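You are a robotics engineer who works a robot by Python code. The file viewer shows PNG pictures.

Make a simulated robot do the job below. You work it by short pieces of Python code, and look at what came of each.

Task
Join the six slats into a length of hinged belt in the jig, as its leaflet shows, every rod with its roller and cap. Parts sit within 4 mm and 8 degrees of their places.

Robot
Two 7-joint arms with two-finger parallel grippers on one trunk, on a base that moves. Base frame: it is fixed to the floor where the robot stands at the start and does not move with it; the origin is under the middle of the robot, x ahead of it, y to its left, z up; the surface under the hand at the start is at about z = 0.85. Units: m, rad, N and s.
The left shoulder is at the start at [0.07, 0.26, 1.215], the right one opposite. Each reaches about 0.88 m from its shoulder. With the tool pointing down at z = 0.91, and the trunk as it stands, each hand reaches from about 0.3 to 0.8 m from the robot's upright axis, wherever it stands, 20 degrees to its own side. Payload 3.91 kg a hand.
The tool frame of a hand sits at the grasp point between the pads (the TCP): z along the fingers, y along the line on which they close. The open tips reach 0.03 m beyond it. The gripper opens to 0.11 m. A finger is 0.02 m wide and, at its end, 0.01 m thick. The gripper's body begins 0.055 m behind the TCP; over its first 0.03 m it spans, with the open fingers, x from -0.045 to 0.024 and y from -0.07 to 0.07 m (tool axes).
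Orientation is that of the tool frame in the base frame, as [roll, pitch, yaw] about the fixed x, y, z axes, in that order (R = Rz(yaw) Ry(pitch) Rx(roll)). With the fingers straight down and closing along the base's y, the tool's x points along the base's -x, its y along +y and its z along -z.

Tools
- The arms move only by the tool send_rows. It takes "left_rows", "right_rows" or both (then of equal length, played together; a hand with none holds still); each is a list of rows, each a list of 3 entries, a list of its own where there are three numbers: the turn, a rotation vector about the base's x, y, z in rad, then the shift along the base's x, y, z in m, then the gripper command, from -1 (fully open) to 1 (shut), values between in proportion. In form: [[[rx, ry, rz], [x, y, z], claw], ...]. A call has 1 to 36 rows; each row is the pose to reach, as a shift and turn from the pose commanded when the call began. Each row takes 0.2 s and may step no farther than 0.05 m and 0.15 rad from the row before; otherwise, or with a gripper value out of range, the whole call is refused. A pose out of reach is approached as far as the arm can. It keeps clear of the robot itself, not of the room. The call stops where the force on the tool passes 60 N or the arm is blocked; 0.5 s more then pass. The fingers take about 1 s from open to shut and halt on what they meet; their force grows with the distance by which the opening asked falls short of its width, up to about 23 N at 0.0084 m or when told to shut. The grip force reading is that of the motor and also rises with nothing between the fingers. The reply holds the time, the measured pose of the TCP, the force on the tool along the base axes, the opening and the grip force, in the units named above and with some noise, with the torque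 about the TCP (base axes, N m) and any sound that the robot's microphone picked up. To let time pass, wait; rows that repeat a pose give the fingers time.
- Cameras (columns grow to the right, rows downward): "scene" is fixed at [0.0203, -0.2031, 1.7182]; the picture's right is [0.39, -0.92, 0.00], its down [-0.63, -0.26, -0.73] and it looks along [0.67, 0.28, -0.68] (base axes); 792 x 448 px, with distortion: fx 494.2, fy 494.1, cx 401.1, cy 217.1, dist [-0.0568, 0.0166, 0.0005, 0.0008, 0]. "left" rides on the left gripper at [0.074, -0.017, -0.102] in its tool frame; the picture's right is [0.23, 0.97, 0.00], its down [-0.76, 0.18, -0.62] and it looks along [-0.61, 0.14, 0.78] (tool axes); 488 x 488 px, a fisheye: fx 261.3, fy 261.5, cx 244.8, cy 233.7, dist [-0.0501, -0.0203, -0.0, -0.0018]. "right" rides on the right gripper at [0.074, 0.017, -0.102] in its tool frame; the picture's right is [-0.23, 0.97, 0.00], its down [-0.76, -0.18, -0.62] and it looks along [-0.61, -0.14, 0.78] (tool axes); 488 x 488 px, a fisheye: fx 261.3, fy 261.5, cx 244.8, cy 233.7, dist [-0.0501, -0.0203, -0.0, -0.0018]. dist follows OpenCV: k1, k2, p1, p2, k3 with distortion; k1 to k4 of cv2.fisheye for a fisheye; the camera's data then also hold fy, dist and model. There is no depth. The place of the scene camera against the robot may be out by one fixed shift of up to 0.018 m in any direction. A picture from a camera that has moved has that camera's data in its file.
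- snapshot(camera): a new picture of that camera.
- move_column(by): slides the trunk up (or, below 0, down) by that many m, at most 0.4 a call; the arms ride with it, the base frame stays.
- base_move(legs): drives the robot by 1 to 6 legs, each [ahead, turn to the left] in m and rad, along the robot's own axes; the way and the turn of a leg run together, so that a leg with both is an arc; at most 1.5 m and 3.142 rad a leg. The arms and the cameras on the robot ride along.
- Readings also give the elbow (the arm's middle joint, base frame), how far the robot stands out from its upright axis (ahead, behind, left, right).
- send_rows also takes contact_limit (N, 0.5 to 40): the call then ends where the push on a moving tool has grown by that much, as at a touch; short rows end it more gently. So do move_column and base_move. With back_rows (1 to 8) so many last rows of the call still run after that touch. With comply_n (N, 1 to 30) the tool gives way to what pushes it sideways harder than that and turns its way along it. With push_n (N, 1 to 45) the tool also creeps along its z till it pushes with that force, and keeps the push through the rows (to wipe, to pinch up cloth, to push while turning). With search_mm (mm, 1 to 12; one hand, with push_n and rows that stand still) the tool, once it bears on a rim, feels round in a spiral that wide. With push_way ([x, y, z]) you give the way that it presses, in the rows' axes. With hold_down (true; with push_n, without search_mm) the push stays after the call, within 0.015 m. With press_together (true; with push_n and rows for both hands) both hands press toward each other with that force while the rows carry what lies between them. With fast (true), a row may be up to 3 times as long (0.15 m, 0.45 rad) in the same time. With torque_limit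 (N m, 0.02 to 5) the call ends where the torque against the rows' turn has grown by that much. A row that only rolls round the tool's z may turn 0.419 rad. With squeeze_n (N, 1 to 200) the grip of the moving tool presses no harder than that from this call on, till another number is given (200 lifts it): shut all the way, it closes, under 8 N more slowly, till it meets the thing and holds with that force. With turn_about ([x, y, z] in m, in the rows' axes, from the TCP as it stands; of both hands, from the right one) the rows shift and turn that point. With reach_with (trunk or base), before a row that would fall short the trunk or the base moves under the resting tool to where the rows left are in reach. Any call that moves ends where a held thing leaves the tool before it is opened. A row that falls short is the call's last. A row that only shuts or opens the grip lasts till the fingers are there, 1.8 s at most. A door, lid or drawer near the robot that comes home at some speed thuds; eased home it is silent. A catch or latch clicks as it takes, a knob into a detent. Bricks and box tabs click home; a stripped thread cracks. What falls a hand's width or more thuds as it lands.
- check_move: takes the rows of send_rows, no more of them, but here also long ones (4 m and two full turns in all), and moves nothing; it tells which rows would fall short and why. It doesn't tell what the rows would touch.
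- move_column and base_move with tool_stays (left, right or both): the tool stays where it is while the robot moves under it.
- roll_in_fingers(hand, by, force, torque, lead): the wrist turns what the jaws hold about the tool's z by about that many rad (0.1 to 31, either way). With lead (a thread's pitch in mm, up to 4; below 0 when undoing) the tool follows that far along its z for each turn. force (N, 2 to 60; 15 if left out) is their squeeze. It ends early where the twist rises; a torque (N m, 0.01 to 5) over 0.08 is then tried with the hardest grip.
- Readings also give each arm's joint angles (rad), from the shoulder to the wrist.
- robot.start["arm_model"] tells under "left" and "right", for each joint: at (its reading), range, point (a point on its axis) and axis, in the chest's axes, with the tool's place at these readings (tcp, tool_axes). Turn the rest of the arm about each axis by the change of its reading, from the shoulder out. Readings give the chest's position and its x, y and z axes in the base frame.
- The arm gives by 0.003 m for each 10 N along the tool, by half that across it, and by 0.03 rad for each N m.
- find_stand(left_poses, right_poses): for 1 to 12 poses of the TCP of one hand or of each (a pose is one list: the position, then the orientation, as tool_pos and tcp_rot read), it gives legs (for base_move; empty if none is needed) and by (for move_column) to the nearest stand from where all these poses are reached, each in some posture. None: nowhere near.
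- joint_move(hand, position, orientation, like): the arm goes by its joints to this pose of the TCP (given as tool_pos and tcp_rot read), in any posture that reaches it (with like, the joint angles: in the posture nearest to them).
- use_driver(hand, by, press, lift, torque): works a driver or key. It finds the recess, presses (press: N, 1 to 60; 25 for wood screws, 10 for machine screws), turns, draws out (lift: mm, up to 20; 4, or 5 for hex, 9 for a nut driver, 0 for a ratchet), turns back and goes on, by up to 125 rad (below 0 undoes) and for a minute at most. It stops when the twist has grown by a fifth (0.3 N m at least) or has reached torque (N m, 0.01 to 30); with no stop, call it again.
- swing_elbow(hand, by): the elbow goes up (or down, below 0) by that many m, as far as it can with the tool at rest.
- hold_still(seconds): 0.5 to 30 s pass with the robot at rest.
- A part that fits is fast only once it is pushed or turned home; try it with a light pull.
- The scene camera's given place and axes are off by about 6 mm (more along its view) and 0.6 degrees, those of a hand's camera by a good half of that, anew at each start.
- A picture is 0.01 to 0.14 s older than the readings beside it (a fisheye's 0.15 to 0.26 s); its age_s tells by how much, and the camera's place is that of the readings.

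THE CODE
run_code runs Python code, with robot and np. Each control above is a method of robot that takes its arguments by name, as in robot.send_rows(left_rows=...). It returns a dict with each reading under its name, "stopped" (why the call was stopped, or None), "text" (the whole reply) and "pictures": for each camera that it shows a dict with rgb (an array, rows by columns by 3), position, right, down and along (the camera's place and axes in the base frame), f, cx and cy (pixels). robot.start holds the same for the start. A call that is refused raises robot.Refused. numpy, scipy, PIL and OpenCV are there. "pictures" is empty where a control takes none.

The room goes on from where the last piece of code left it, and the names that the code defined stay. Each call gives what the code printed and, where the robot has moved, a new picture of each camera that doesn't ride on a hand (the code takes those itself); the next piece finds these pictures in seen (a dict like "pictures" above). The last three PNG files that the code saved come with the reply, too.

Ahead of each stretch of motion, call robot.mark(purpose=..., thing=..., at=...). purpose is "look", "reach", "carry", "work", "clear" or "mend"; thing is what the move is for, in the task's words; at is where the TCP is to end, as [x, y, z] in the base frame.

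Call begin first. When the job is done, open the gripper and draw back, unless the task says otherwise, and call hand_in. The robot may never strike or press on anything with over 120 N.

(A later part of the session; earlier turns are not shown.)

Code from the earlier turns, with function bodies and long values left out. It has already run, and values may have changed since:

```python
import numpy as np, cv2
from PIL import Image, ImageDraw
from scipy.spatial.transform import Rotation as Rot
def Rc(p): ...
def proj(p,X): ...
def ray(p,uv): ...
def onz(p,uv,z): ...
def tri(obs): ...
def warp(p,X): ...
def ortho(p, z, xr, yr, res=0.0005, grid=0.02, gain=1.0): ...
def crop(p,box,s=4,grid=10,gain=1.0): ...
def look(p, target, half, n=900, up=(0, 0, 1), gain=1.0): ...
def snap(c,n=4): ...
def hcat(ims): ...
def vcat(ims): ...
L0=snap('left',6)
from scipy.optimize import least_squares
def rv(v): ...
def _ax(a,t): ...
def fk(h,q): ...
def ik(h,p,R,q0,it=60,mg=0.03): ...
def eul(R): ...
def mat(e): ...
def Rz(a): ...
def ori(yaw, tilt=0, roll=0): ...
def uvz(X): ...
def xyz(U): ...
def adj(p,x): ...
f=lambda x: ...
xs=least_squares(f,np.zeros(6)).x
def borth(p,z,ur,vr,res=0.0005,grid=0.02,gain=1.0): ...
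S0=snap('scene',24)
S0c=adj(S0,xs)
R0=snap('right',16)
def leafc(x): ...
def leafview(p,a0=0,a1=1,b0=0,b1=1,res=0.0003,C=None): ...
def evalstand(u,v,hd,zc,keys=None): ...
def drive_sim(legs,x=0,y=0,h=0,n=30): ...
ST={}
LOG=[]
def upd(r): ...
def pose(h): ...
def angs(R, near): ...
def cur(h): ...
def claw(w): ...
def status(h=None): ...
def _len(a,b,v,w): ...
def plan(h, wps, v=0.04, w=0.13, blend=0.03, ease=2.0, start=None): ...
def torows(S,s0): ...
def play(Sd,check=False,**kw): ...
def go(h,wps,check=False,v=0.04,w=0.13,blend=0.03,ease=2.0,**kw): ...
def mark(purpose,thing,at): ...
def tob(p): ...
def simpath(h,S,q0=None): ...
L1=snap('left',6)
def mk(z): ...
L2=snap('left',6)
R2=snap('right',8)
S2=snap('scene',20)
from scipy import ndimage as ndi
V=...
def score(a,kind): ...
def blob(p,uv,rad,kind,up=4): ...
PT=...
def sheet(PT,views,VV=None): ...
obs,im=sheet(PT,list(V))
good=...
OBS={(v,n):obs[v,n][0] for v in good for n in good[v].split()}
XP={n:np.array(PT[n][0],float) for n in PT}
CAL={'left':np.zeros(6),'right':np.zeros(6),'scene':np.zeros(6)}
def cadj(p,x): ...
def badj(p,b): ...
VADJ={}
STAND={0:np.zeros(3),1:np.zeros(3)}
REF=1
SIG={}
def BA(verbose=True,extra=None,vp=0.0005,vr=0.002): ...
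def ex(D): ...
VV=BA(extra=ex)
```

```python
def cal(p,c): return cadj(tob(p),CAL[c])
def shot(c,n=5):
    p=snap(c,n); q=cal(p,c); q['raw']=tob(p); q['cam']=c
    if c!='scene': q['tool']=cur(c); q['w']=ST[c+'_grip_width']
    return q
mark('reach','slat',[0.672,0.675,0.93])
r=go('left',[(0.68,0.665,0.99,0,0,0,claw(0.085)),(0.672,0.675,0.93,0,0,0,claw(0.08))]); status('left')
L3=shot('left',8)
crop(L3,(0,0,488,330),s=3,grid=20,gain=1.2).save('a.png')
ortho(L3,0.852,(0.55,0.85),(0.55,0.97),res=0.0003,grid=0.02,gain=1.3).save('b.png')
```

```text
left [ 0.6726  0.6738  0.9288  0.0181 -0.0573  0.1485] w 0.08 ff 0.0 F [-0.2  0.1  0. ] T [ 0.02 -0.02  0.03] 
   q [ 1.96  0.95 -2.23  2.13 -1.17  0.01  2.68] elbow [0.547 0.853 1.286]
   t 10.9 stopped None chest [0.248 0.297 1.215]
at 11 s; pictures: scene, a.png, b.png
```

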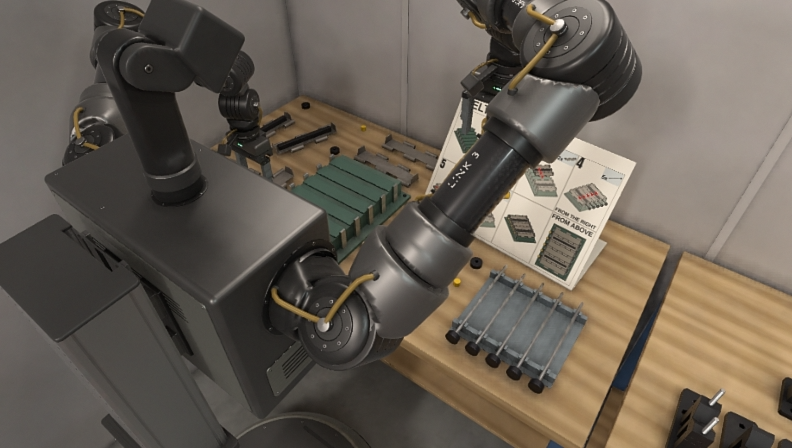

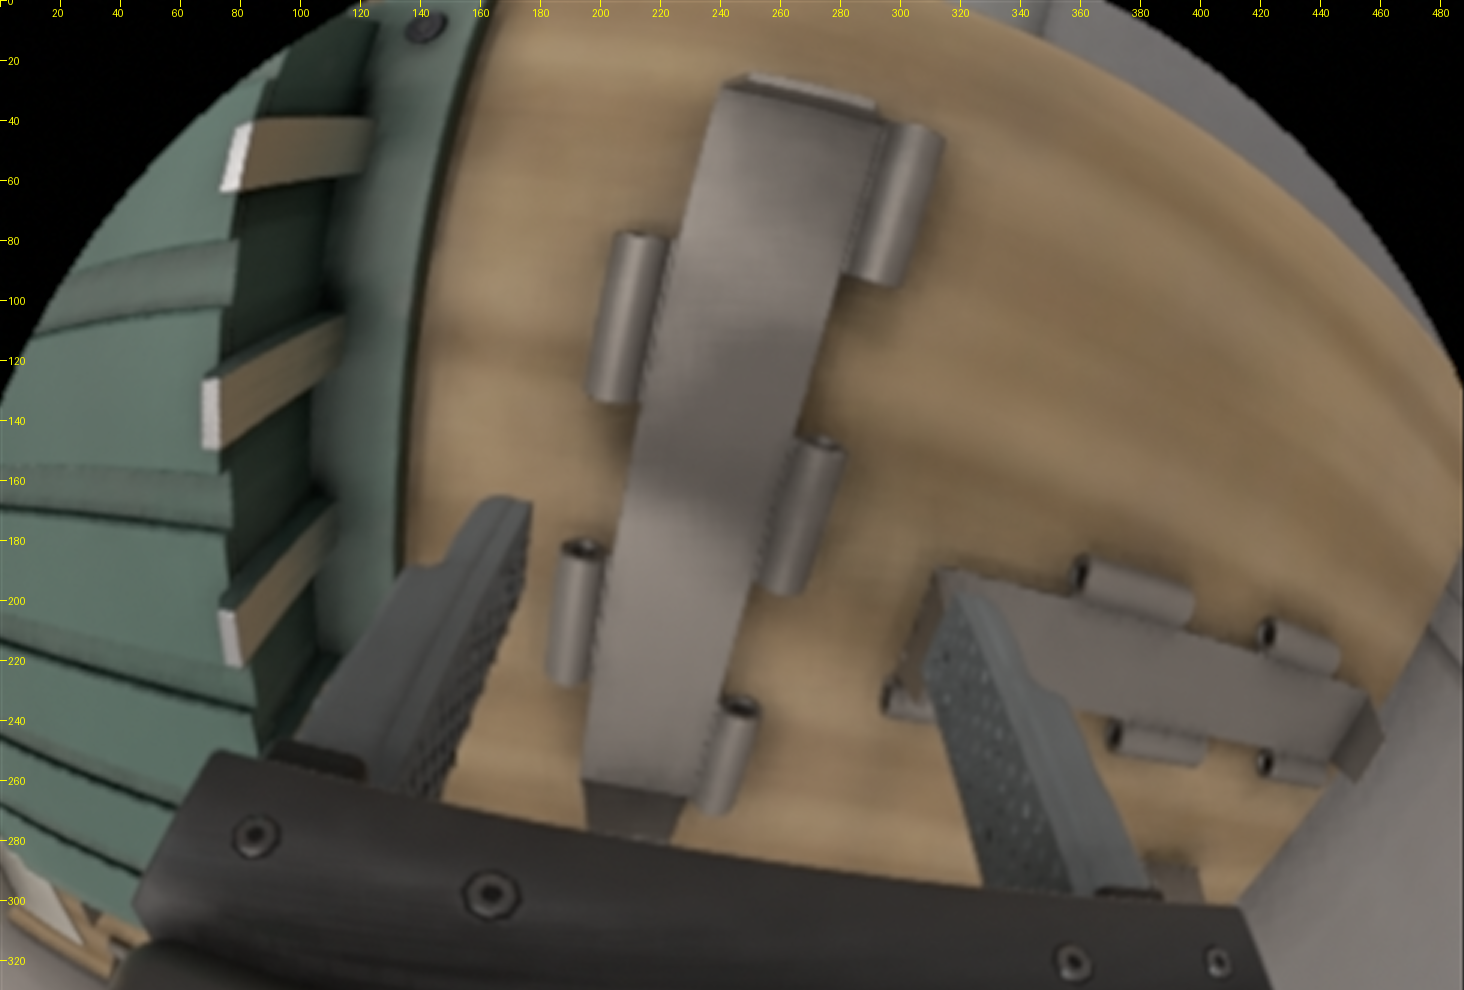

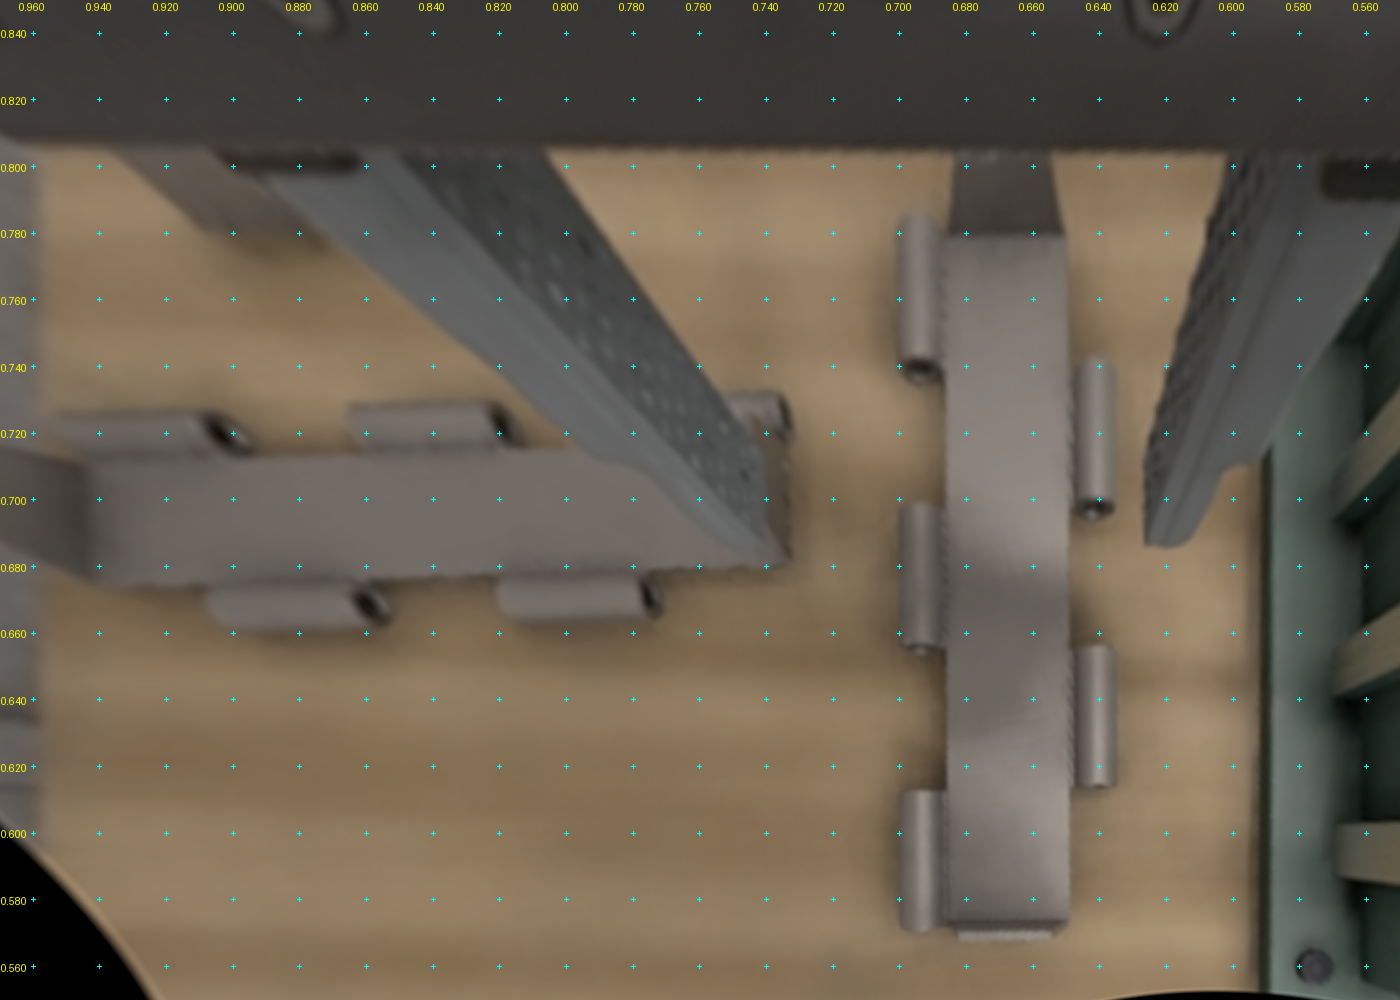

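```python
print(ST['stands out'])
L3=shot('left',16)
hcat([crop(L3,(340,170,470,280),s=7,grid=10,gain=1.5),crop(L3,(170,140,290,290),s=6,grid=10,gain=1.4)]).save('a.png')
hcat([crop(L3,(50,20,150,240),s=5,grid=10,gain=1.5),crop(L3,(190,10,330,140),s=7,grid=10,gain=1.3)]).save('b.png')
hcat([crop(L3,(120,150,200,230),s=9,grid=10,gain=1.5),crop(L3,(290,180,370,260),s=9,grid=10,gain=1.5)]).save('c.png')
T=cur('left'); Rt=ori(*T[3:6])
for sy in (-1,1):
    for sx in (-1,1):
        for yy in (0.04,0.05): print(sy,sx,yy,proj(L3,T[:3]+Rt@[sx*0.01,sy*yy,0.03]),proj(L3['raw'],T[:3]+Rt@[sx*0.01,sy*yy,0.03]))
```

```text
[0.575, 0.284, 0.632, 0.451]
-1 -1 0.04 [172.6261 195.3822] [175.0867 195.469 ]
-1 -1 0.05 [156.9693 192.6539] [159.526 192.786]
-1 1 0.04 [175.8795 165.456 ] [178.3516 165.8819]
-1 1 0.05 [159.1731 162.8089] [161.7507 163.2661]
1 -1 0.04 [299.7531 220.2522] [300.9022 219.8716]
1 -1 0.05 [313.8615 223.3063] [314.8477 222.87  ]
1 1 0.04 [311.0328 193.7297] [312.0356 193.6585]
1 1 0.05 [325.7101 197.5348] [326.5377 197.3915]
at 11 s; pictures: a.png, b.png, c.png
```

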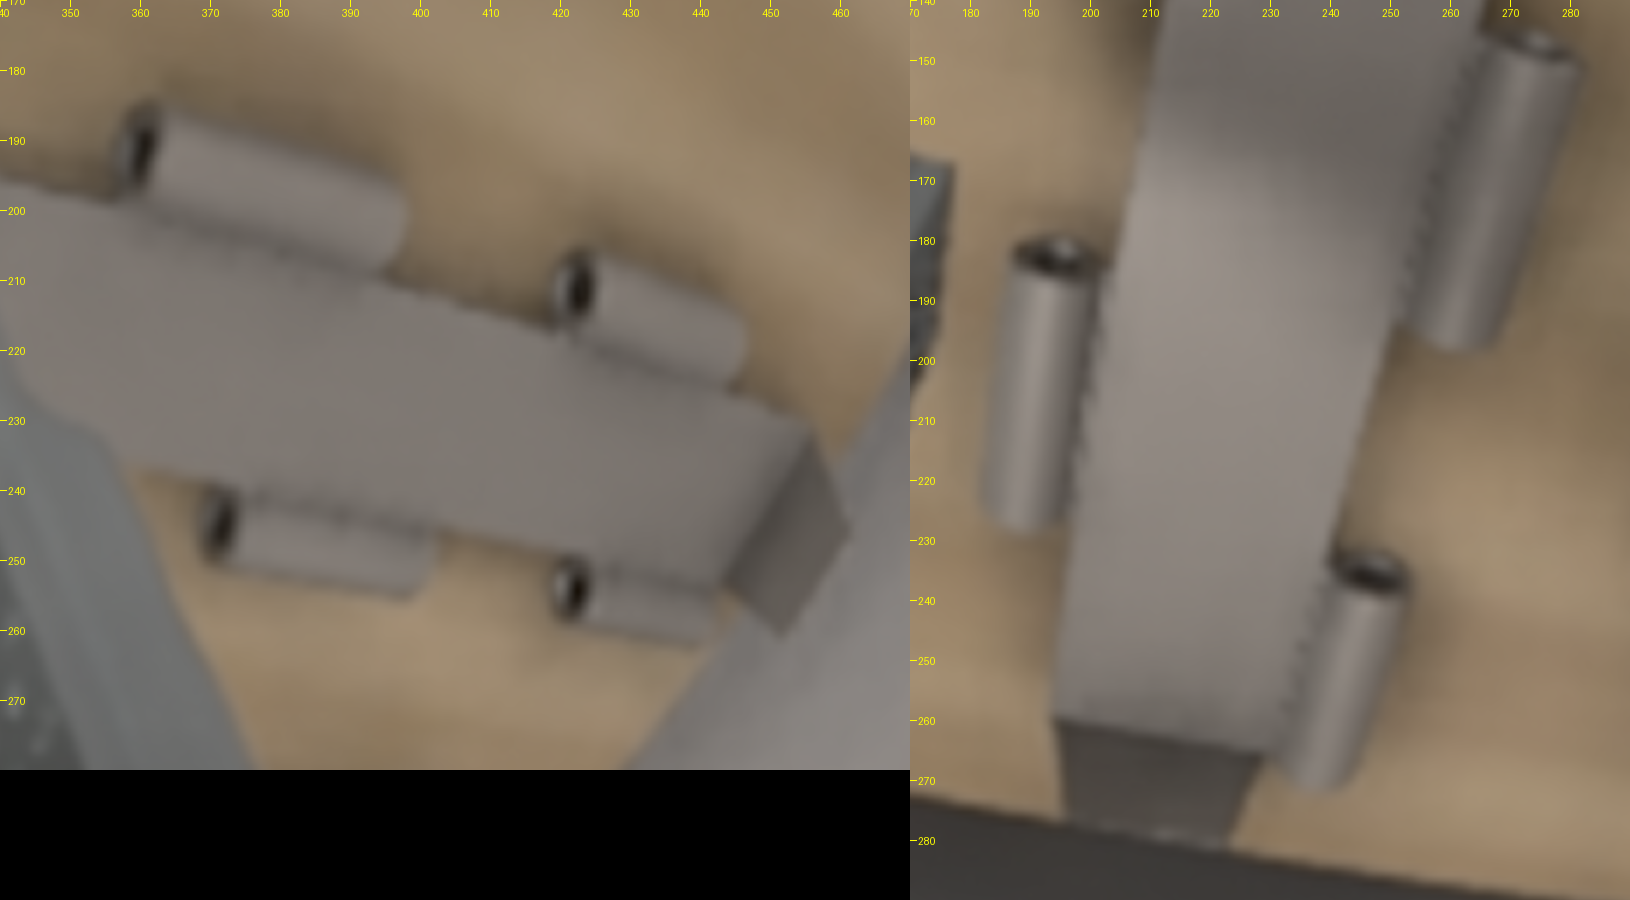

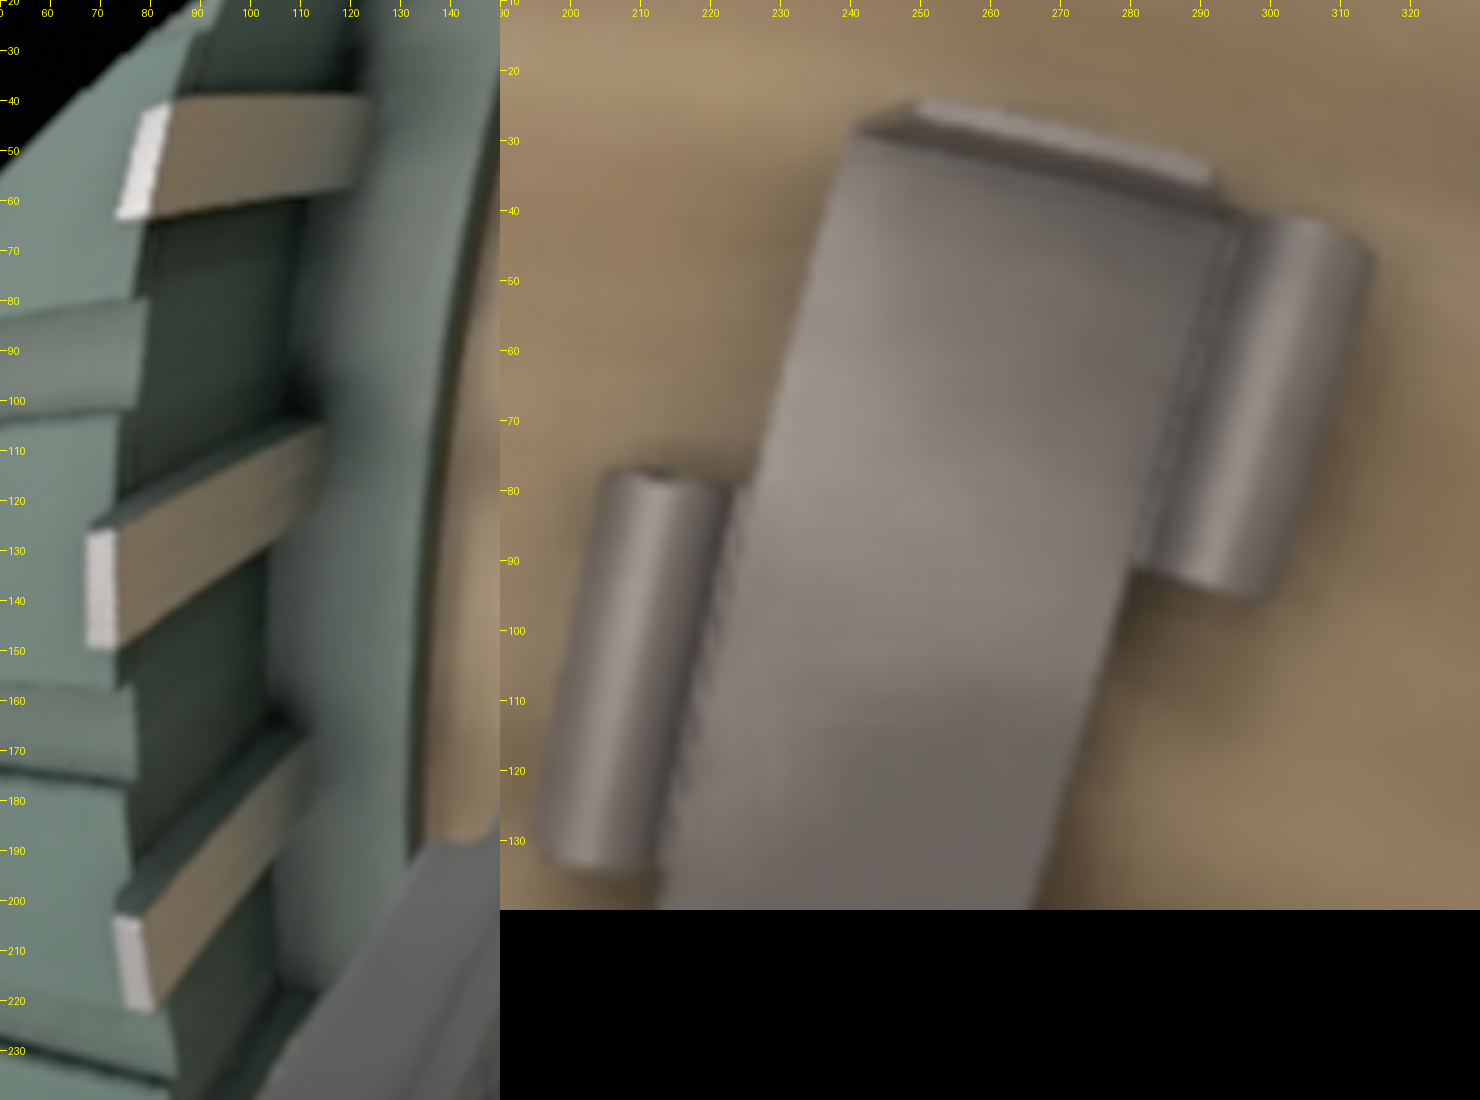

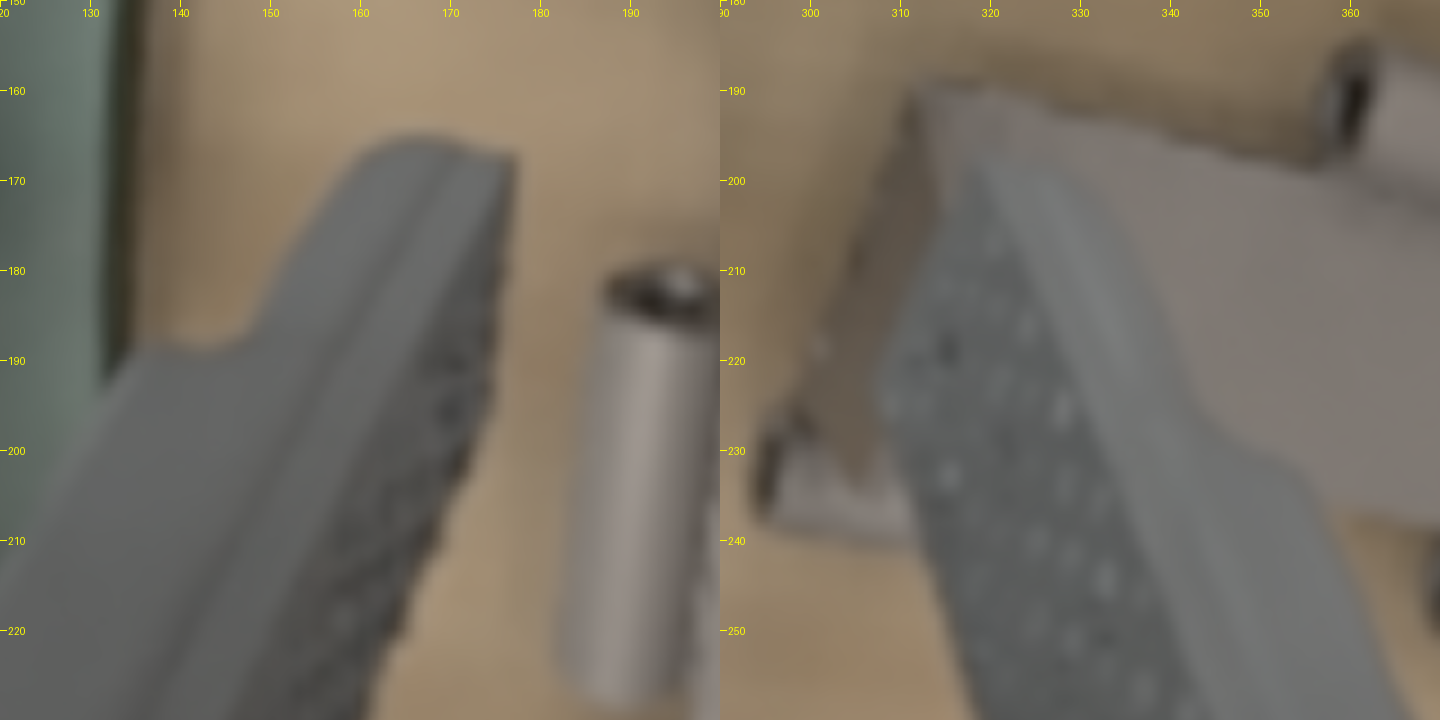

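```python
hcat([vcat([crop(L0,(125,150,175,205),s=9,grid=10,gain=1.5),crop(L2,(125,150,175,205),s=9,grid=10,gain=1.5)]),vcat([crop(L0,(315,190,365,245),s=9,grid=10,gain=1.5),crop(L1,(315,190,365,245),s=9,grid=10,gain=1.5)]),vcat([crop(L1,(125,150,175,205),s=9,grid=10,gain=1.5),crop(L2,(315,190,365,245),s=9,grid=10,gain=1.5)])]).save('a.png')
hcat([vcat([crop(R0,(125,190,175,245),s=9,grid=10,gain=1.5),crop(R2,(125,190,175,245),s=9,grid=10,gain=1.5)]),vcat([crop(R0,(315,150,365,205),s=9,grid=10,gain=1.5),crop(R2,(315,150,365,205),s=9,grid=10,gain=1.5)])]).save('b.png')
# nominal camera in the tool frame
for nm,p,T_ in [('L3',L3['raw'],cur('left')),('R2',tob(R2),cur('right'))]:
    Rt=ori(*T_[3:6]); print(nm,Rt.T@(p['position']-T_[:3]),'\n',Rt.T@Rc(p))
ps=[robot.snapshot(camera='left')['pictures']['left'] for i in range(3)]
for p in ps: print(p['position'],p['along'],p['right'])
```

```text
L3 [ 0.0746 -0.0167 -0.1032] 
 [[ 0.2285 -0.7601 -0.6083]
 [ 0.9735  0.1782  0.1431]
 [-0.0004 -0.6249  0.7807]]
R2 [ 0.0749  0.0189 -0.1024] 
 [[-0.2261 -0.7615 -0.6075]
 [ 0.9741 -0.1779 -0.1395]
 [-0.0019 -0.6233  0.782 ]]
[0.727  0.5105 1.032 ] [ 0.6245  0.0093 -0.7809] [-0.0109  0.9999  0.0031]
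[0.727  0.5105 1.032 ] [ 0.6245  0.0093 -0.7809] [-0.0109  0.9999  0.0031]
[0.727  0.5105 1.032 ] [ 0.6245  0.0093 -0.7809] [-0.0109  0.9999  0.0031]
at 11 s; pictures: a.png, b.png
```

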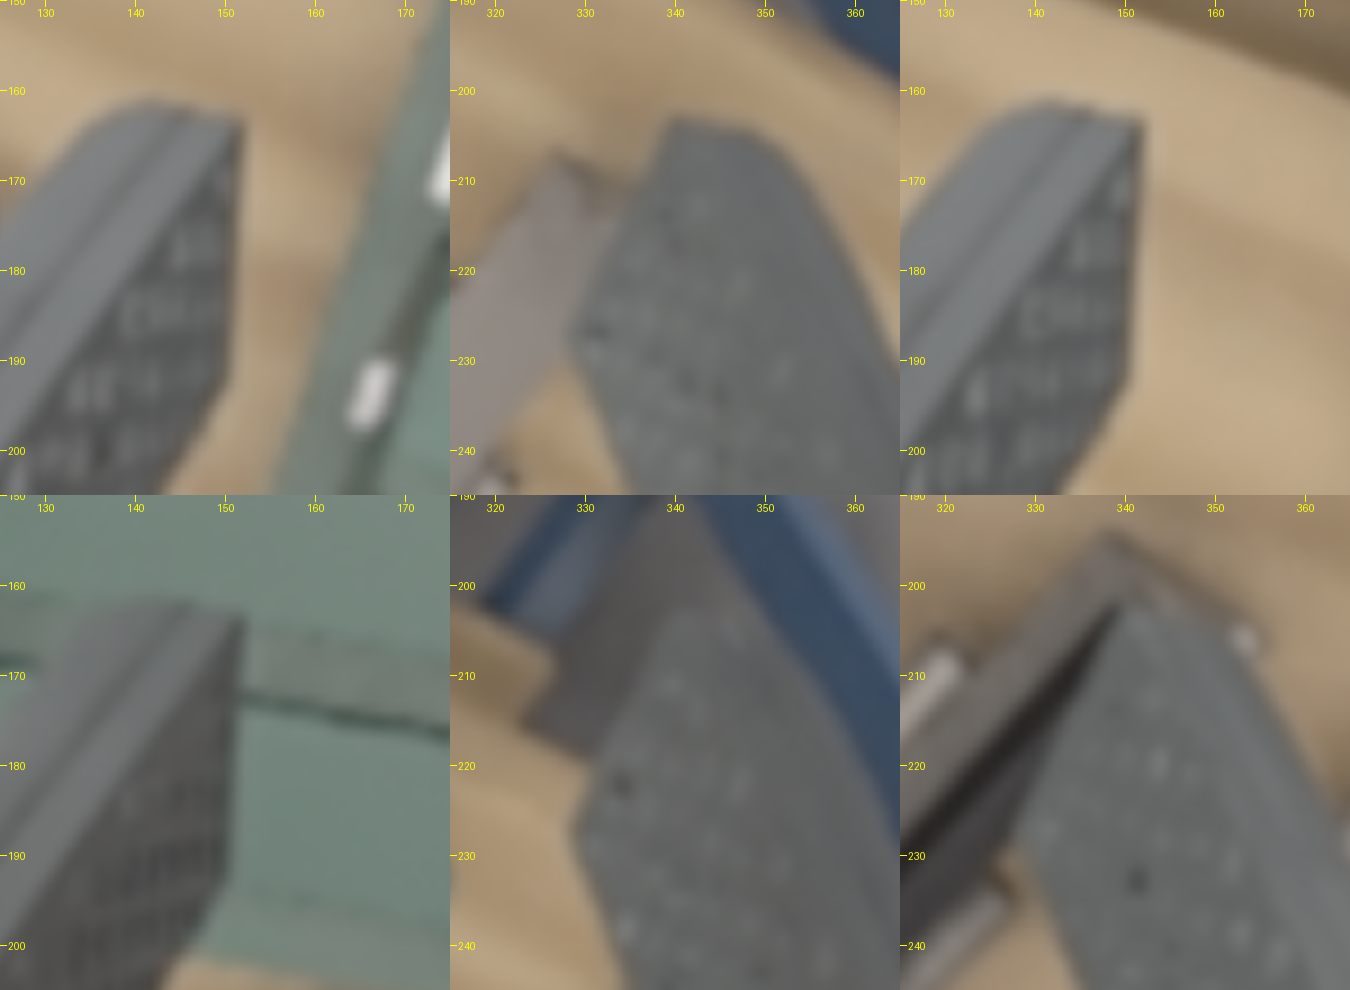

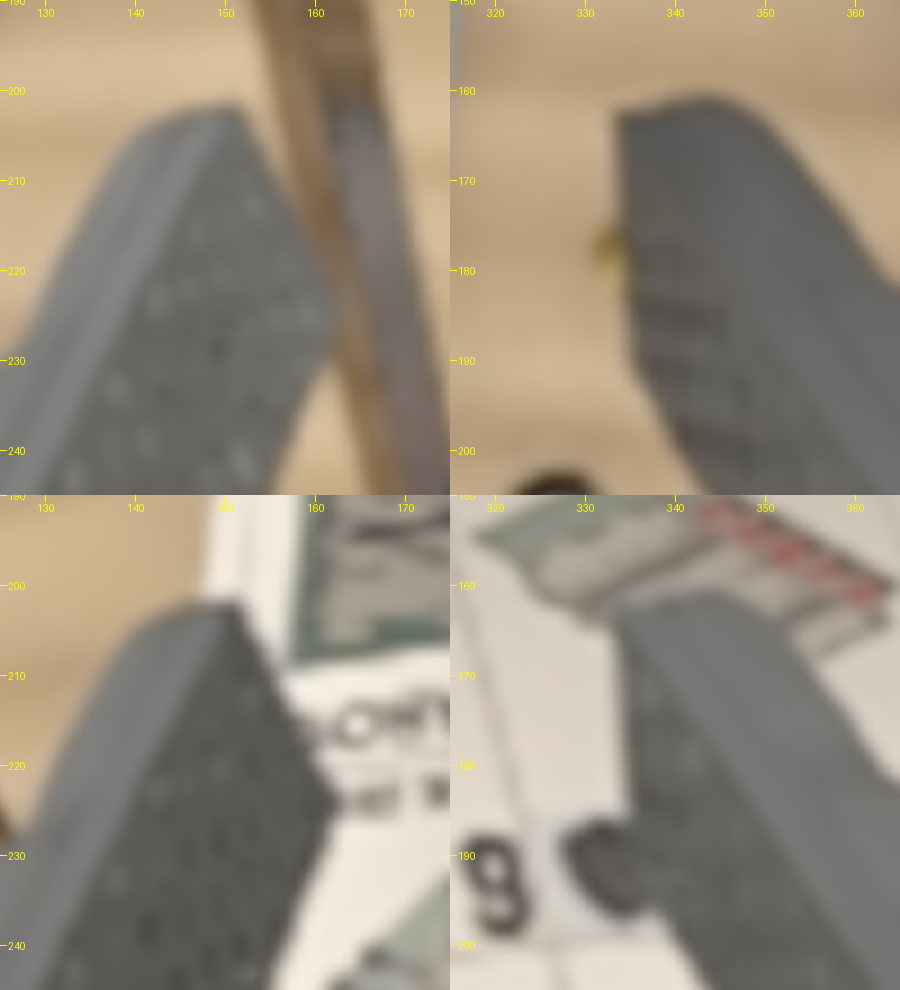

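```python
def nomcam(h,p):
    s=1 if h=='left' else -1
    M=np.array([[0.2275*s,-0.761,-0.6075],[0.9738,0.178*s,0.142*s],[0,-0.6238,0.7815]]); U,_,Vt=np.linalg.svd(M); M=U@Vt
    q={k:p[k] for k in ['f','fy','cx','cy','dist','model']}; q['position']=np.array([0.0742,-0.0172*s,-0.1022]); q['right'],q['down'],q['along']=M.T
    return q
NC={'left':nomcam('left',L0),'right':nomcam('right',R0)}
FO={'left':[(0.11,-1,1,152.3,163.2),(0.11,-1,-1,150.3,192.5),(0.11,1,1,339.3,202.5),(0.11,1,-1,327.7,227.5),(0.08,-1,1,177.5,167),(0.08,-1,-1,174.3,195.5),(0.08,1,1,317.5,197.5),(0.08,1,-1,307,222.5)],
'right':[(0.11,-1,1,151.3,201.3),(0.11,-1,-1,162.8,225.5),(0.11,1,1,333,162.3),(0.11,1,-1,335,190.8)]}
def fres(h,x,g):
    a=np.array(FO[h]); X=np.stack([a[:,2]*g[1],a[:,1]*(a[:,0]/2+g[0]),0*a[:,0]+0.03+g[2]],1)
    return (proj(cadj(NC[h],x),X)-a[:,3:]).ravel()
f=lambda x: np.r_[fres('left',x[:6],x[12:])/0.4,fres('right',x[6:12],x[12:])/0.4,x[:12]/np.tile([.003,.003,.004,.006,.006,.006],2),(x[12:]-[0,0.01,0])/[0.002,0.001,0.0005]]
s=least_squares(f,np.r_[np.zeros(12),0,0.01,0],x_scale=1e-3); print(s.x*1000,np.sqrt(np.diag(np.linalg.inv(s.jac.T@s.jac)))*1000,s.fun[:24]*0.4)
for r_ in LOG: print(r_['left_tool_pos'],r_['right_tool_pos'])
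for nm,p,i,h in [('L0',L0,0,'left'),('L1',L1,1,'left'),('L2',L2,2,'left'),('R0',R0,0,'right'),('R2',R2,2,'right')]:
    Rt=mat(LOG[i][h+'_tcp_rot']); print(nm,Rt.T@(p['position']-LOG[i][h+'_tool_pos']),Rot.from_matrix(Rt.T@Rc(p)@Rc(NC[h]).T).as_rotvec())
```

```text
[-0.6698 -0.8053  2.7862  2.262  -0.9872 -4.8455  1.8133  0.5585 -1.6243  1.7582  0.0767  5.2744  1.2005  9.5942 -0.0185] [0.8629 0.8932 1.5073 5.4959 5.1354 1.9648 0.9655 0.9258 1.4025 5.571  5.4367 2.3416 0.4896 0.1224 0.4921] [-0.0847 -0.0915  0.2312 -0.4439  0.1437  0.3091 -0.266  -0.3305 -0.0515  0.1256 -0.0743  0.7308  0.4401 -0.4194 -0.3521  0.0744 -0.1096  0.1428  0.0243
 -0.2886  0.0678  0.1974  0.0225 -0.0747]
[0.5526, 0.3077, 1.1759] [0.5225, -0.2158, 1.2228]
[0.4703, 0.2691, 1.1407] [0.5225, -0.2159, 1.2225]
[0.8263, 0.3976, 1.1399] [0.7705, -0.0855, 1.2237]
[0.8034, 0.5108, 0.9288] [0.7703, -0.0878, 1.2227]
L0 [ 0.0731 -0.018  -0.1011] [-0.0008  0.0024  0.0018]
L1 [ 0.0738 -0.016  -0.102 ] [0.0008 0.0015 0.0016]
L2 [ 0.0746 -0.0172 -0.1017] [-0.0004 -0.0005  0.0004]
R0 [ 0.0753  0.0182 -0.1014] [-0.0017 -0.0018  0.0013]
R2 [ 0.0744  0.0166 -0.1015] [-0.0019  0.0023 -0.0016]
at 11 s; pictures: none, as the robot has not moved
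```

```python
R3=snap('right',8); print(R2['position'],R3['position'],Rot.from_matrix(Rc(R3)@Rc(R2).T).as_rotvec())
d=cv2.phaseCorrelate(R2['rgb'][20:150,100:380,1].astype(np.float64),R3['rgb'][20:150,100:380,1].astype(np.float64)); print(d)
print([ (r_['robot x, y, heading'],r_['chest position']) for r_ in LOG])
FG=s.x[12:].copy()
s_=open('h.py').read()
import inspect
def BA(verbose=True,extra=None,vp=0.0005,vr=0.0015):
    vs=[v for v in V if any(k[0]==v for k in OBS)]; ns=[n for n in XP if any(k[1]==n for k in OBS)]; sts=[s for s in STAND if s!=REF]
    x0=np.concatenate([CAL[c] for c in ['left','right','scene']]+[FG]+[STAND[s] for s in sts]+[VADJ.get(v,np.zeros(6)) for v in vs]+[XP[n] for n in ns])
    o1=21; o2=o1+3*len(sts); o3=o2+6*len(vs); ci={'left':0,'right':6,'scene':12}
    idx={v:[ns.index(k[1]) for k in OBS if k[0]==v] for v in vs}; uv={v:np.array([OBS[k] for k in OBS if k[0]==v]) for v in vs}
    sg={v:np.array([SIG.get(k,0.3) for k in OBS if k[0]==v])[:,None] for v in vs}; X0=np.array([XP[n] for n in ns])
    def cam(x,v):
        p,c,s=V[v]; i=vs.index(v); q=cadj(cadj(p,x[ci[c]:ci[c]+6]),x[o2+6*i:o2+6*i+6])
        if s!=REF and c!='scene': j=sts.index(s); q=badj(q,x[o1+3*j:o1+3*j+3])
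        return q
    def f(x):
        X=x[o3:].reshape(-1,3); r=[((proj(cam(x,v),X[idx[v]])-uv[v])/sg[v]).ravel() for v in vs]
        r+=[x[0:3]/0.003,x[3:6]/0.006,x[6:9]/0.003,x[9:12]/0.006,x[12:15]/0.015,x[15:18]/0.012,x[o1:o2]/np.tile([0.002,0.002,0.003],len(sts)),x[o2:o3]/np.tile([vp]*3+[vr]*3,len(vs))]
        r+=[fres('left',x[:6],x[18:21])/0.5,fres('right',x[6:12],x[18:21])/0.5,(x[18:21]-[0,0.01,0])/[0.002,0.001,0.0005]]
        D=dict(zip(ns,X)); r.append(extra(D) if extra else [])
        r.append((X-X0).ravel()/0.1)
        return np.concatenate(r)
    s=least_squares(f,x0,loss='soft_l1',f_scale=2,x_scale=1e-3,max_nfev=25); x=s.x; sd=np.sqrt(np.diag(np.linalg.inv(s.jac.T@s.jac)))
    for c in ci: CAL[c]=x[ci[c]:ci[c]+6]
    FG[:]=x[18:21]
    for j,st in enumerate(sts): STAND[st]=x[o1+3*j:o1+3*j+3]
    for i,v in enumerate(vs): VADJ[v]=x[o2+6*i:o2+6*i+6]
    for i,n in enumerate(ns): XP[n]=x[o3+3*i:o3+3*i+3]
    VV={v:cam(x,v) for v in vs}
    if verbose:
        for c in ci: print(c,CAL[c]*1000,'sd',np.round(sd[ci[c]:ci[c]+6]*1000,1))
        print(STAND,FG)
        for v in vs:
            e=np.linalg.norm(proj(VV[v],np.array([XP[ns[i]] for i in idx[v]]))-uv[v],axis=1); print(v,np.round(VADJ[v]*1000,1),'rms %.2f'%np.sqrt((e**2).mean()),[(ns[i],round(float(a),1)) for i,a in zip(idx[v],e) if a>0.7])
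        if verbose!=2:
            for i,n in enumerate(ns): print(n,XP[n],np.round(sd[o3+3*i:o3+3*i+3]*1000,1))
    return VV
V['L3']=(L3['raw'],'left',1); VV['L3']=L3
for nm,uv in [('L0',None)]: pass
X1,e=tri([(VV['L2'],(264,65.5)),(L3,(70.5,138))]); print(X1,e)
PT2={}
for i in range(6):
    PT2['postL%d'%i]=(np.array([X1[0]+0.052*(i-1),X1[1],X1[2]]),0.004,'w'); PT2['postR%d'%i]=(np.array([X1[0]+0.052*(i-1),2*0.468-X1[1]-0.006,X1[2]]),0.004,'w')
PT2['scr2']=(XP['scr2'],0.005,'g')
obs2,im=sheet(PT2,list(V),VV); im.resize((int(im.width*1.4),int(im.height*1.4))).save('a.png')
```

```text
[ 0.7014 -0.053   1.3251] [ 0.7018 -0.0549  1.3251] [-0.0008 -0.0023 -0.0008]
((-0.09053644777830527, 0.48696246718725433), 0.9840563764413262)
[([0.0013, 0.0006, -0.003], [-0.0007, 0.0004, 1.2146]), ([0.0013, 0.0006, -0.003], [-0.0003, -0.0002, 1.2153]), ([0.3077, 0.2375, -0.22], [0.3073, 0.2362, 1.2155]), ([0.3076, 0.2376, -0.22], [0.3072, 0.2355, 1.2146])]
[0.6435 0.5749 0.9189] [0.5812364241840797, 1.2873993808841426]
at 11 s; pictures: a.png
```

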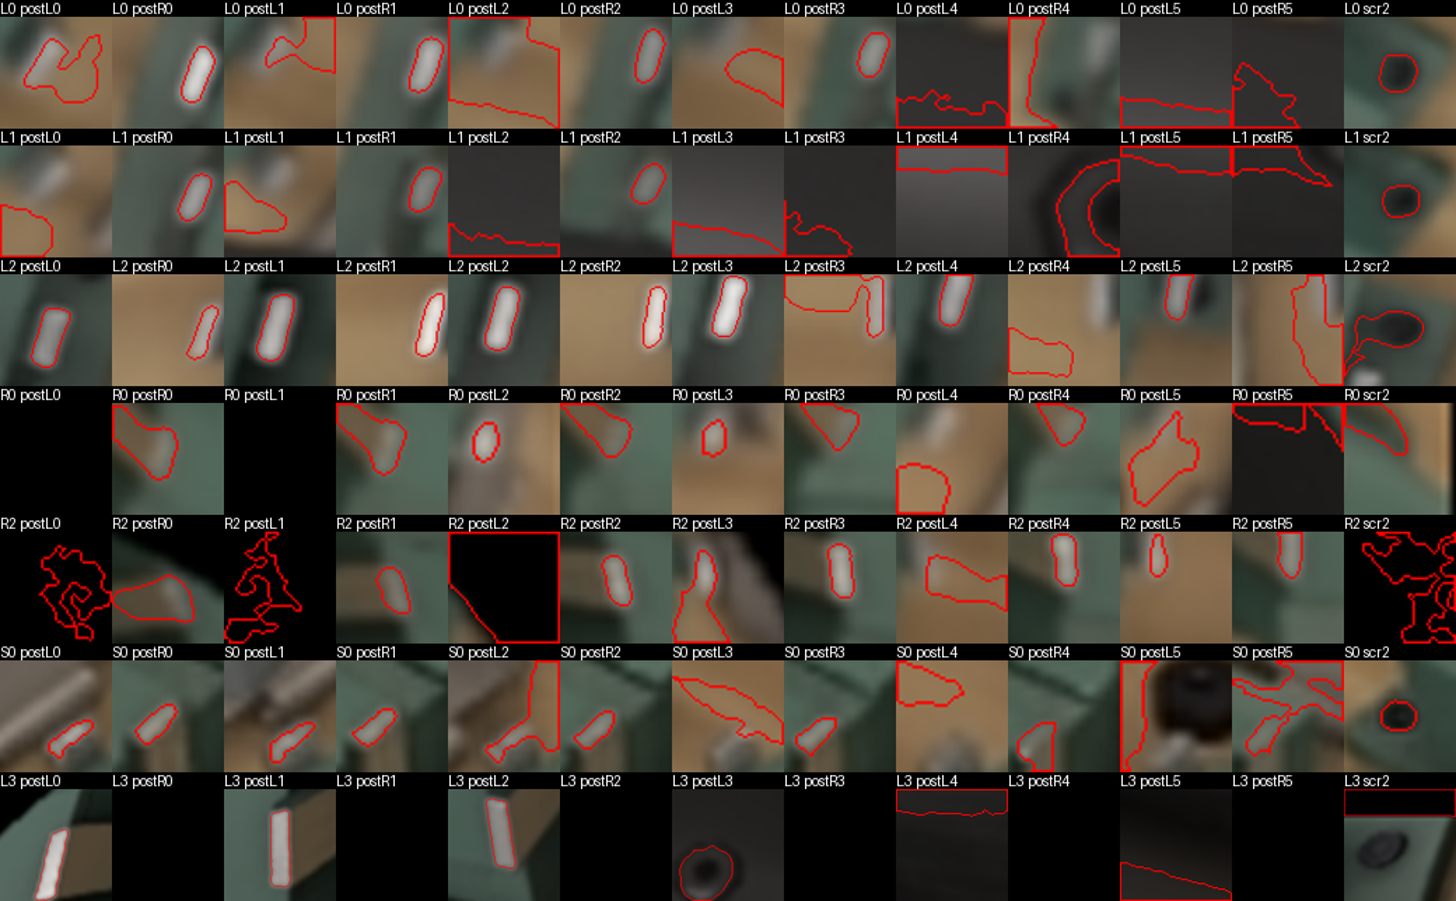

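```python
def score(a,kind):
    a=np.asarray(a,np.float32)
    if kind=='y': return (a[...,0]-a[...,2])/(a[...,0]+a[...,2]+20)
    if kind=='k': return -a[...,0]
    if kind=='g': return -a[...,1]
    if kind=='w': return a[...,2]
def blob(p,uv,rad,kind,up=4):
    n=int(rad*(3.5 if kind=='w' else 2)+3); g=np.arange(-n*up,n*up+1)/up
    U,W=np.meshgrid(uv[0]+g,uv[1]+g)
    a=cv2.remap(np.asarray(p['rgb'],np.float32),U.astype(np.float32),W.astype(np.float32),cv2.INTER_CUBIC)
    s=score(a,kind); R=np.hypot(U-uv[0],W-uv[1]); sm=ndi.gaussian_filter(s,up*0.7)
    i=np.unravel_index(np.argmax(np.where(R<rad+2,sm,-1e9)),s.shape); c=np.array([U[i],W[i]])
    for it in range(3):
        R=np.hypot(U-c[0],W-c[1]); bg=np.median(s[(R>rad*1.3+1)&(R<rad*1.3+3)]); fg=np.percentile(s[R<rad*0.7+0.3],80 if kind=='w' else 50)
        m=s>(bg+fg)/2; lab,_=ndi.label(m); m=ndi.binary_fill_holes(lab==lab[i]); c=np.array([U[m].mean(),W[m].mean()])
    return c,np.sqrt(m.sum()/np.pi)/up,a,m
X1,e=tri([(VV['L2'],obs2['L2','postR1'][0]),(VV['L0'],obs2['L0','postR1'][0]),(VV['R2'],obs2['R2','postR1'][0])]); print(X1,e)
for i in range(6):
    PT2['postL%d'%i]=(np.array([0.6435+0.0527*(i-1),0.572,X1[2]]),0.004,'w'); PT2['postR%d'%i]=(np.array([X1[0]+0.0527*(i-1),X1[1],X1[2]]),0.004,'w')
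obs2,im=sheet(PT2,list(V),VV); im.resize((int(im.width*1.4),int(im.height*1.4))).save('a.png')
```

```text
[0.6435 0.3605 0.9113] [0.11310232973823191, 0.2660840614109885, 0.2064067649562344]
at 11 s; pictures: a.png
```

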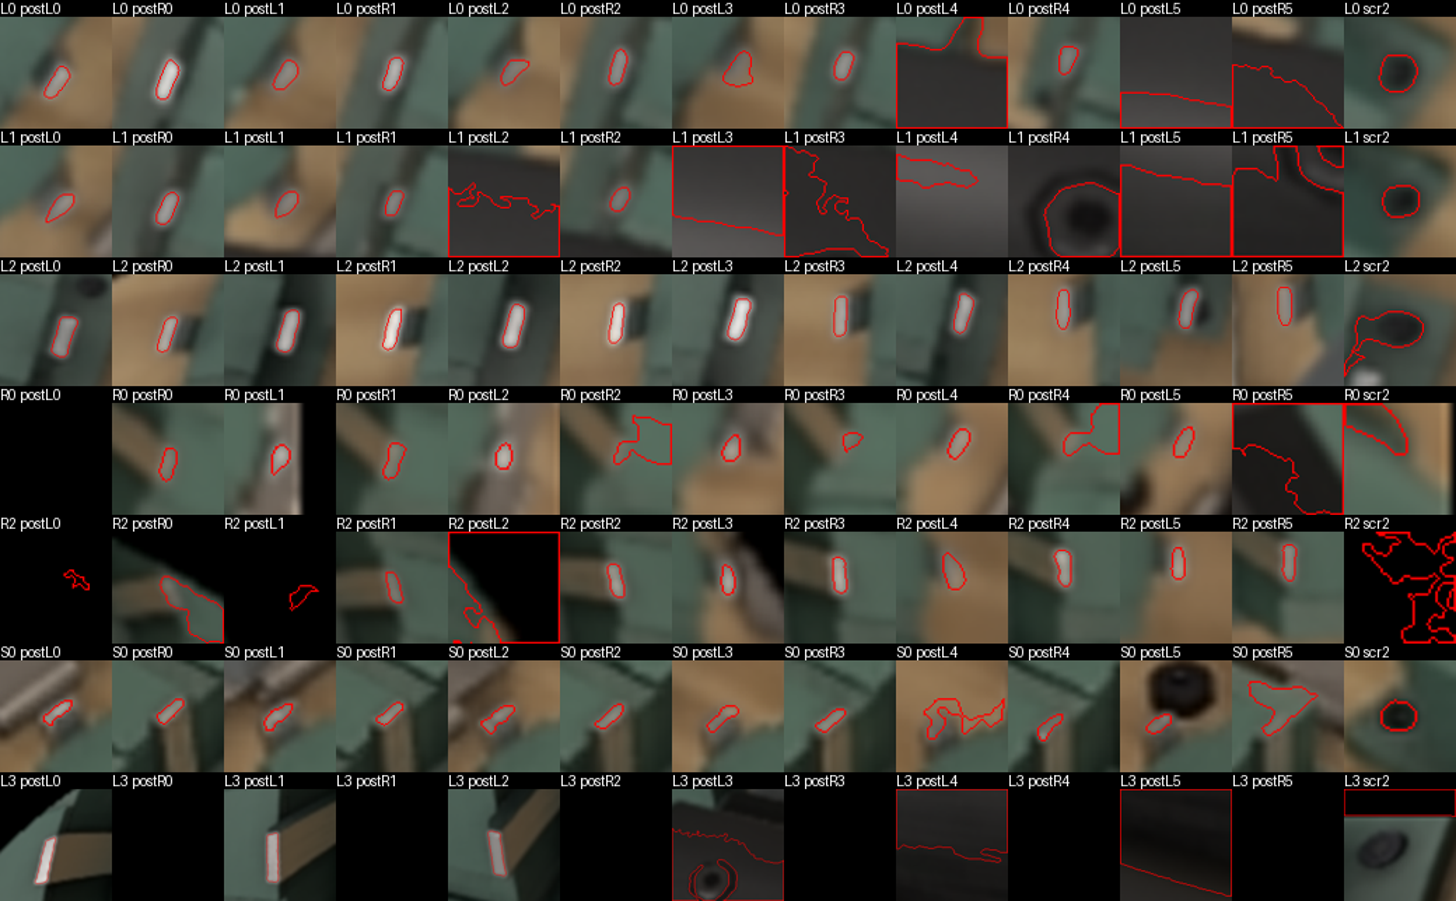

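```python
g2={'L0':'L0 L1 R0 R1 R2 R3 R4','L1':'L0 L1 R0 R1 R2','L2':'L0 L1 L2 L3 L4 L5 R0 R1 R2 R3 R4 R5','R0':'R0 L4 L5','R2':'R1 R2 R3 R4 R5 L3 L5','S0':'R0 R1 R2 R3 L0 L5','L3':'L0 L1 L2'}
for v in g2:
    for n in g2[v].split(): OBS[v,'post'+n]=obs2[v,'post'+n][0]; XP['post'+n]=PT2['post'+n][0].copy(); SIG[v,'post'+n]=0.4
OBS['L3','scr2']=np.array([141.5,8.7]); SIG['L3','scr2']=0.7
def ex(D):
    r=[]
    for g in ['cap','rol','scr','head','post']:
        z=np.array([D[n][2] for n in D if n.startswith(g)])
        if len(z): r+=list((z-z.mean())/0.0004)
    for s_ in 'LR':
        Pp=np.array([D['post%s%d'%(s_,i)] for i in range(6)]); r+=list((np.diff(Pp,2,axis=0)/0.0003).ravel())
    return np.array(r)
VV=BA(extra=ex,vp=0.0007)
```

```text
left [-0.9749 -0.9713  2.5084  0.897   0.46   -2.398 ] sd [0.4 0.5 1.6 2.2 2.1 1.4]
right [ 1.8214  0.3668 -1.8178  0.2135  0.2778  4.103 ] sd [0.3 0.5 1.5 2.5 1.7 1.6]
scene [12.786  14.9062 18.2969  3.52    2.6387 -7.2938] sd [3.3 2.7 2.4 2.7 3.1 2.5]
{0: array([0.0008, 0.0018, 0.0001]), 1: array([0., 0., 0.])} [ 0.0013  0.0096 -0.    ]
L0 [-0.2 -0.1 -1.   0.9 -1.1 -0.5] rms 0.17 []
L1 [ 0.2  1.4  0.6 -3.4  1.1  0.3] rms 0.20 []
L2 [-0.4 -0.3  0.4  0.9 -0.3  1.1] rms 0.18 []
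R0 [-0.1 -0.3 -0.3  0.9 -0.  -0.8] rms 0.17 []
R2 [ 0.1  0.4  0.3 -1.1  0.1  0.4] rms 0.18 []
S0 [ 0.   0.   0.   0.1  0.  -0.1] rms 0.18 []
L3 [ 0.4 -0.7 -0.2  0.4  0.3  0.1] rms 0.32 []
cap1 [0.5778 0.175  0.8583] [1.1 0.9 1.9]
cap2 [0.5735 0.1117 0.8582] [1.1 0.9 1.9]
cap3 [0.7092 0.0951 0.8582] [1.3 0.9 1.9]
cap4 [0.7521 0.1443 0.8583] [1.3 0.8 1.9]
cap5 [1.0668 0.6424 0.8583] [2.1 1.3 1.9]
rol1 [0.6822 0.2474 0.8554] [1.2 0.7 1.9]
rol2 [0.6419 0.1764 0.8554] [1.2 0.8 1.9]
rol3 [0.7853 0.0892 0.8555] [1.4 0.9 1.9]
rol4 [0.9273 0.6366 0.8555] [1.7 1.1 1.9]
rol5 [1.0646 0.8855 0.8555] [2.7 2.9 1.9]
scr1 [0.5616 0.3543 0.8619] [1.1 0.7 1.9]
scr2 [0.5622 0.579  0.862 ] [1.1 0.7 1.9]
scr3 [0.8768 0.3532 0.862 ] [1.6 1.  1.9]
pin [0.5675 0.4661 0.9112] [1.1 0.7 2. ]
head0 [0.5749 0.0252 0.8735] [1.2 1.  2. ]
head1 [ 0.575  -0.0184  0.8736] [1.2 1.1 2. ]
head2 [ 0.5752 -0.0621  0.8736] [1.3 1.1 2. ]
head3 [ 0.5751 -0.1063  0.8734] [1.3 1.2 2. ]
head4 [ 0.5748 -0.149   0.8735] [1.4 1.4 2. ]
postL0 [0.5948 0.5716 0.915 ] [1.  0.6 1.7]
postL1 [0.6447 0.5714 0.9151] [1.  0.6 1.7]
postR0 [0.5944 0.3607 0.9152] [1.  0.7 1.7]
postR1 [0.6443 0.3606 0.9152] [1.  0.6 1.7]
postR2 [0.6942 0.3604 0.9152] [1.1 0.6 1.7]
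postR3 [0.7441 0.3602 0.9153] [1.1 0.6 1.7]
postR4 [0.7939 0.36   0.9153] [1.2 0.7 1.7]
postL2 [0.6946 0.5711 0.9152] [1.1 0.6 1.7]
postL3 [0.7445 0.571  0.9152] [1.1 0.6 1.7]
postL4 [0.7943 0.5708 0.9152] [1.2 0.7 1.7]
postL5 [0.8442 0.5705 0.9151] [1.3 0.8 1.7]
postR5 [0.8437 0.3597 0.9153] [1.3 0.8 1.7]
at 11 s; pictures: none, as the robot has not moved
```

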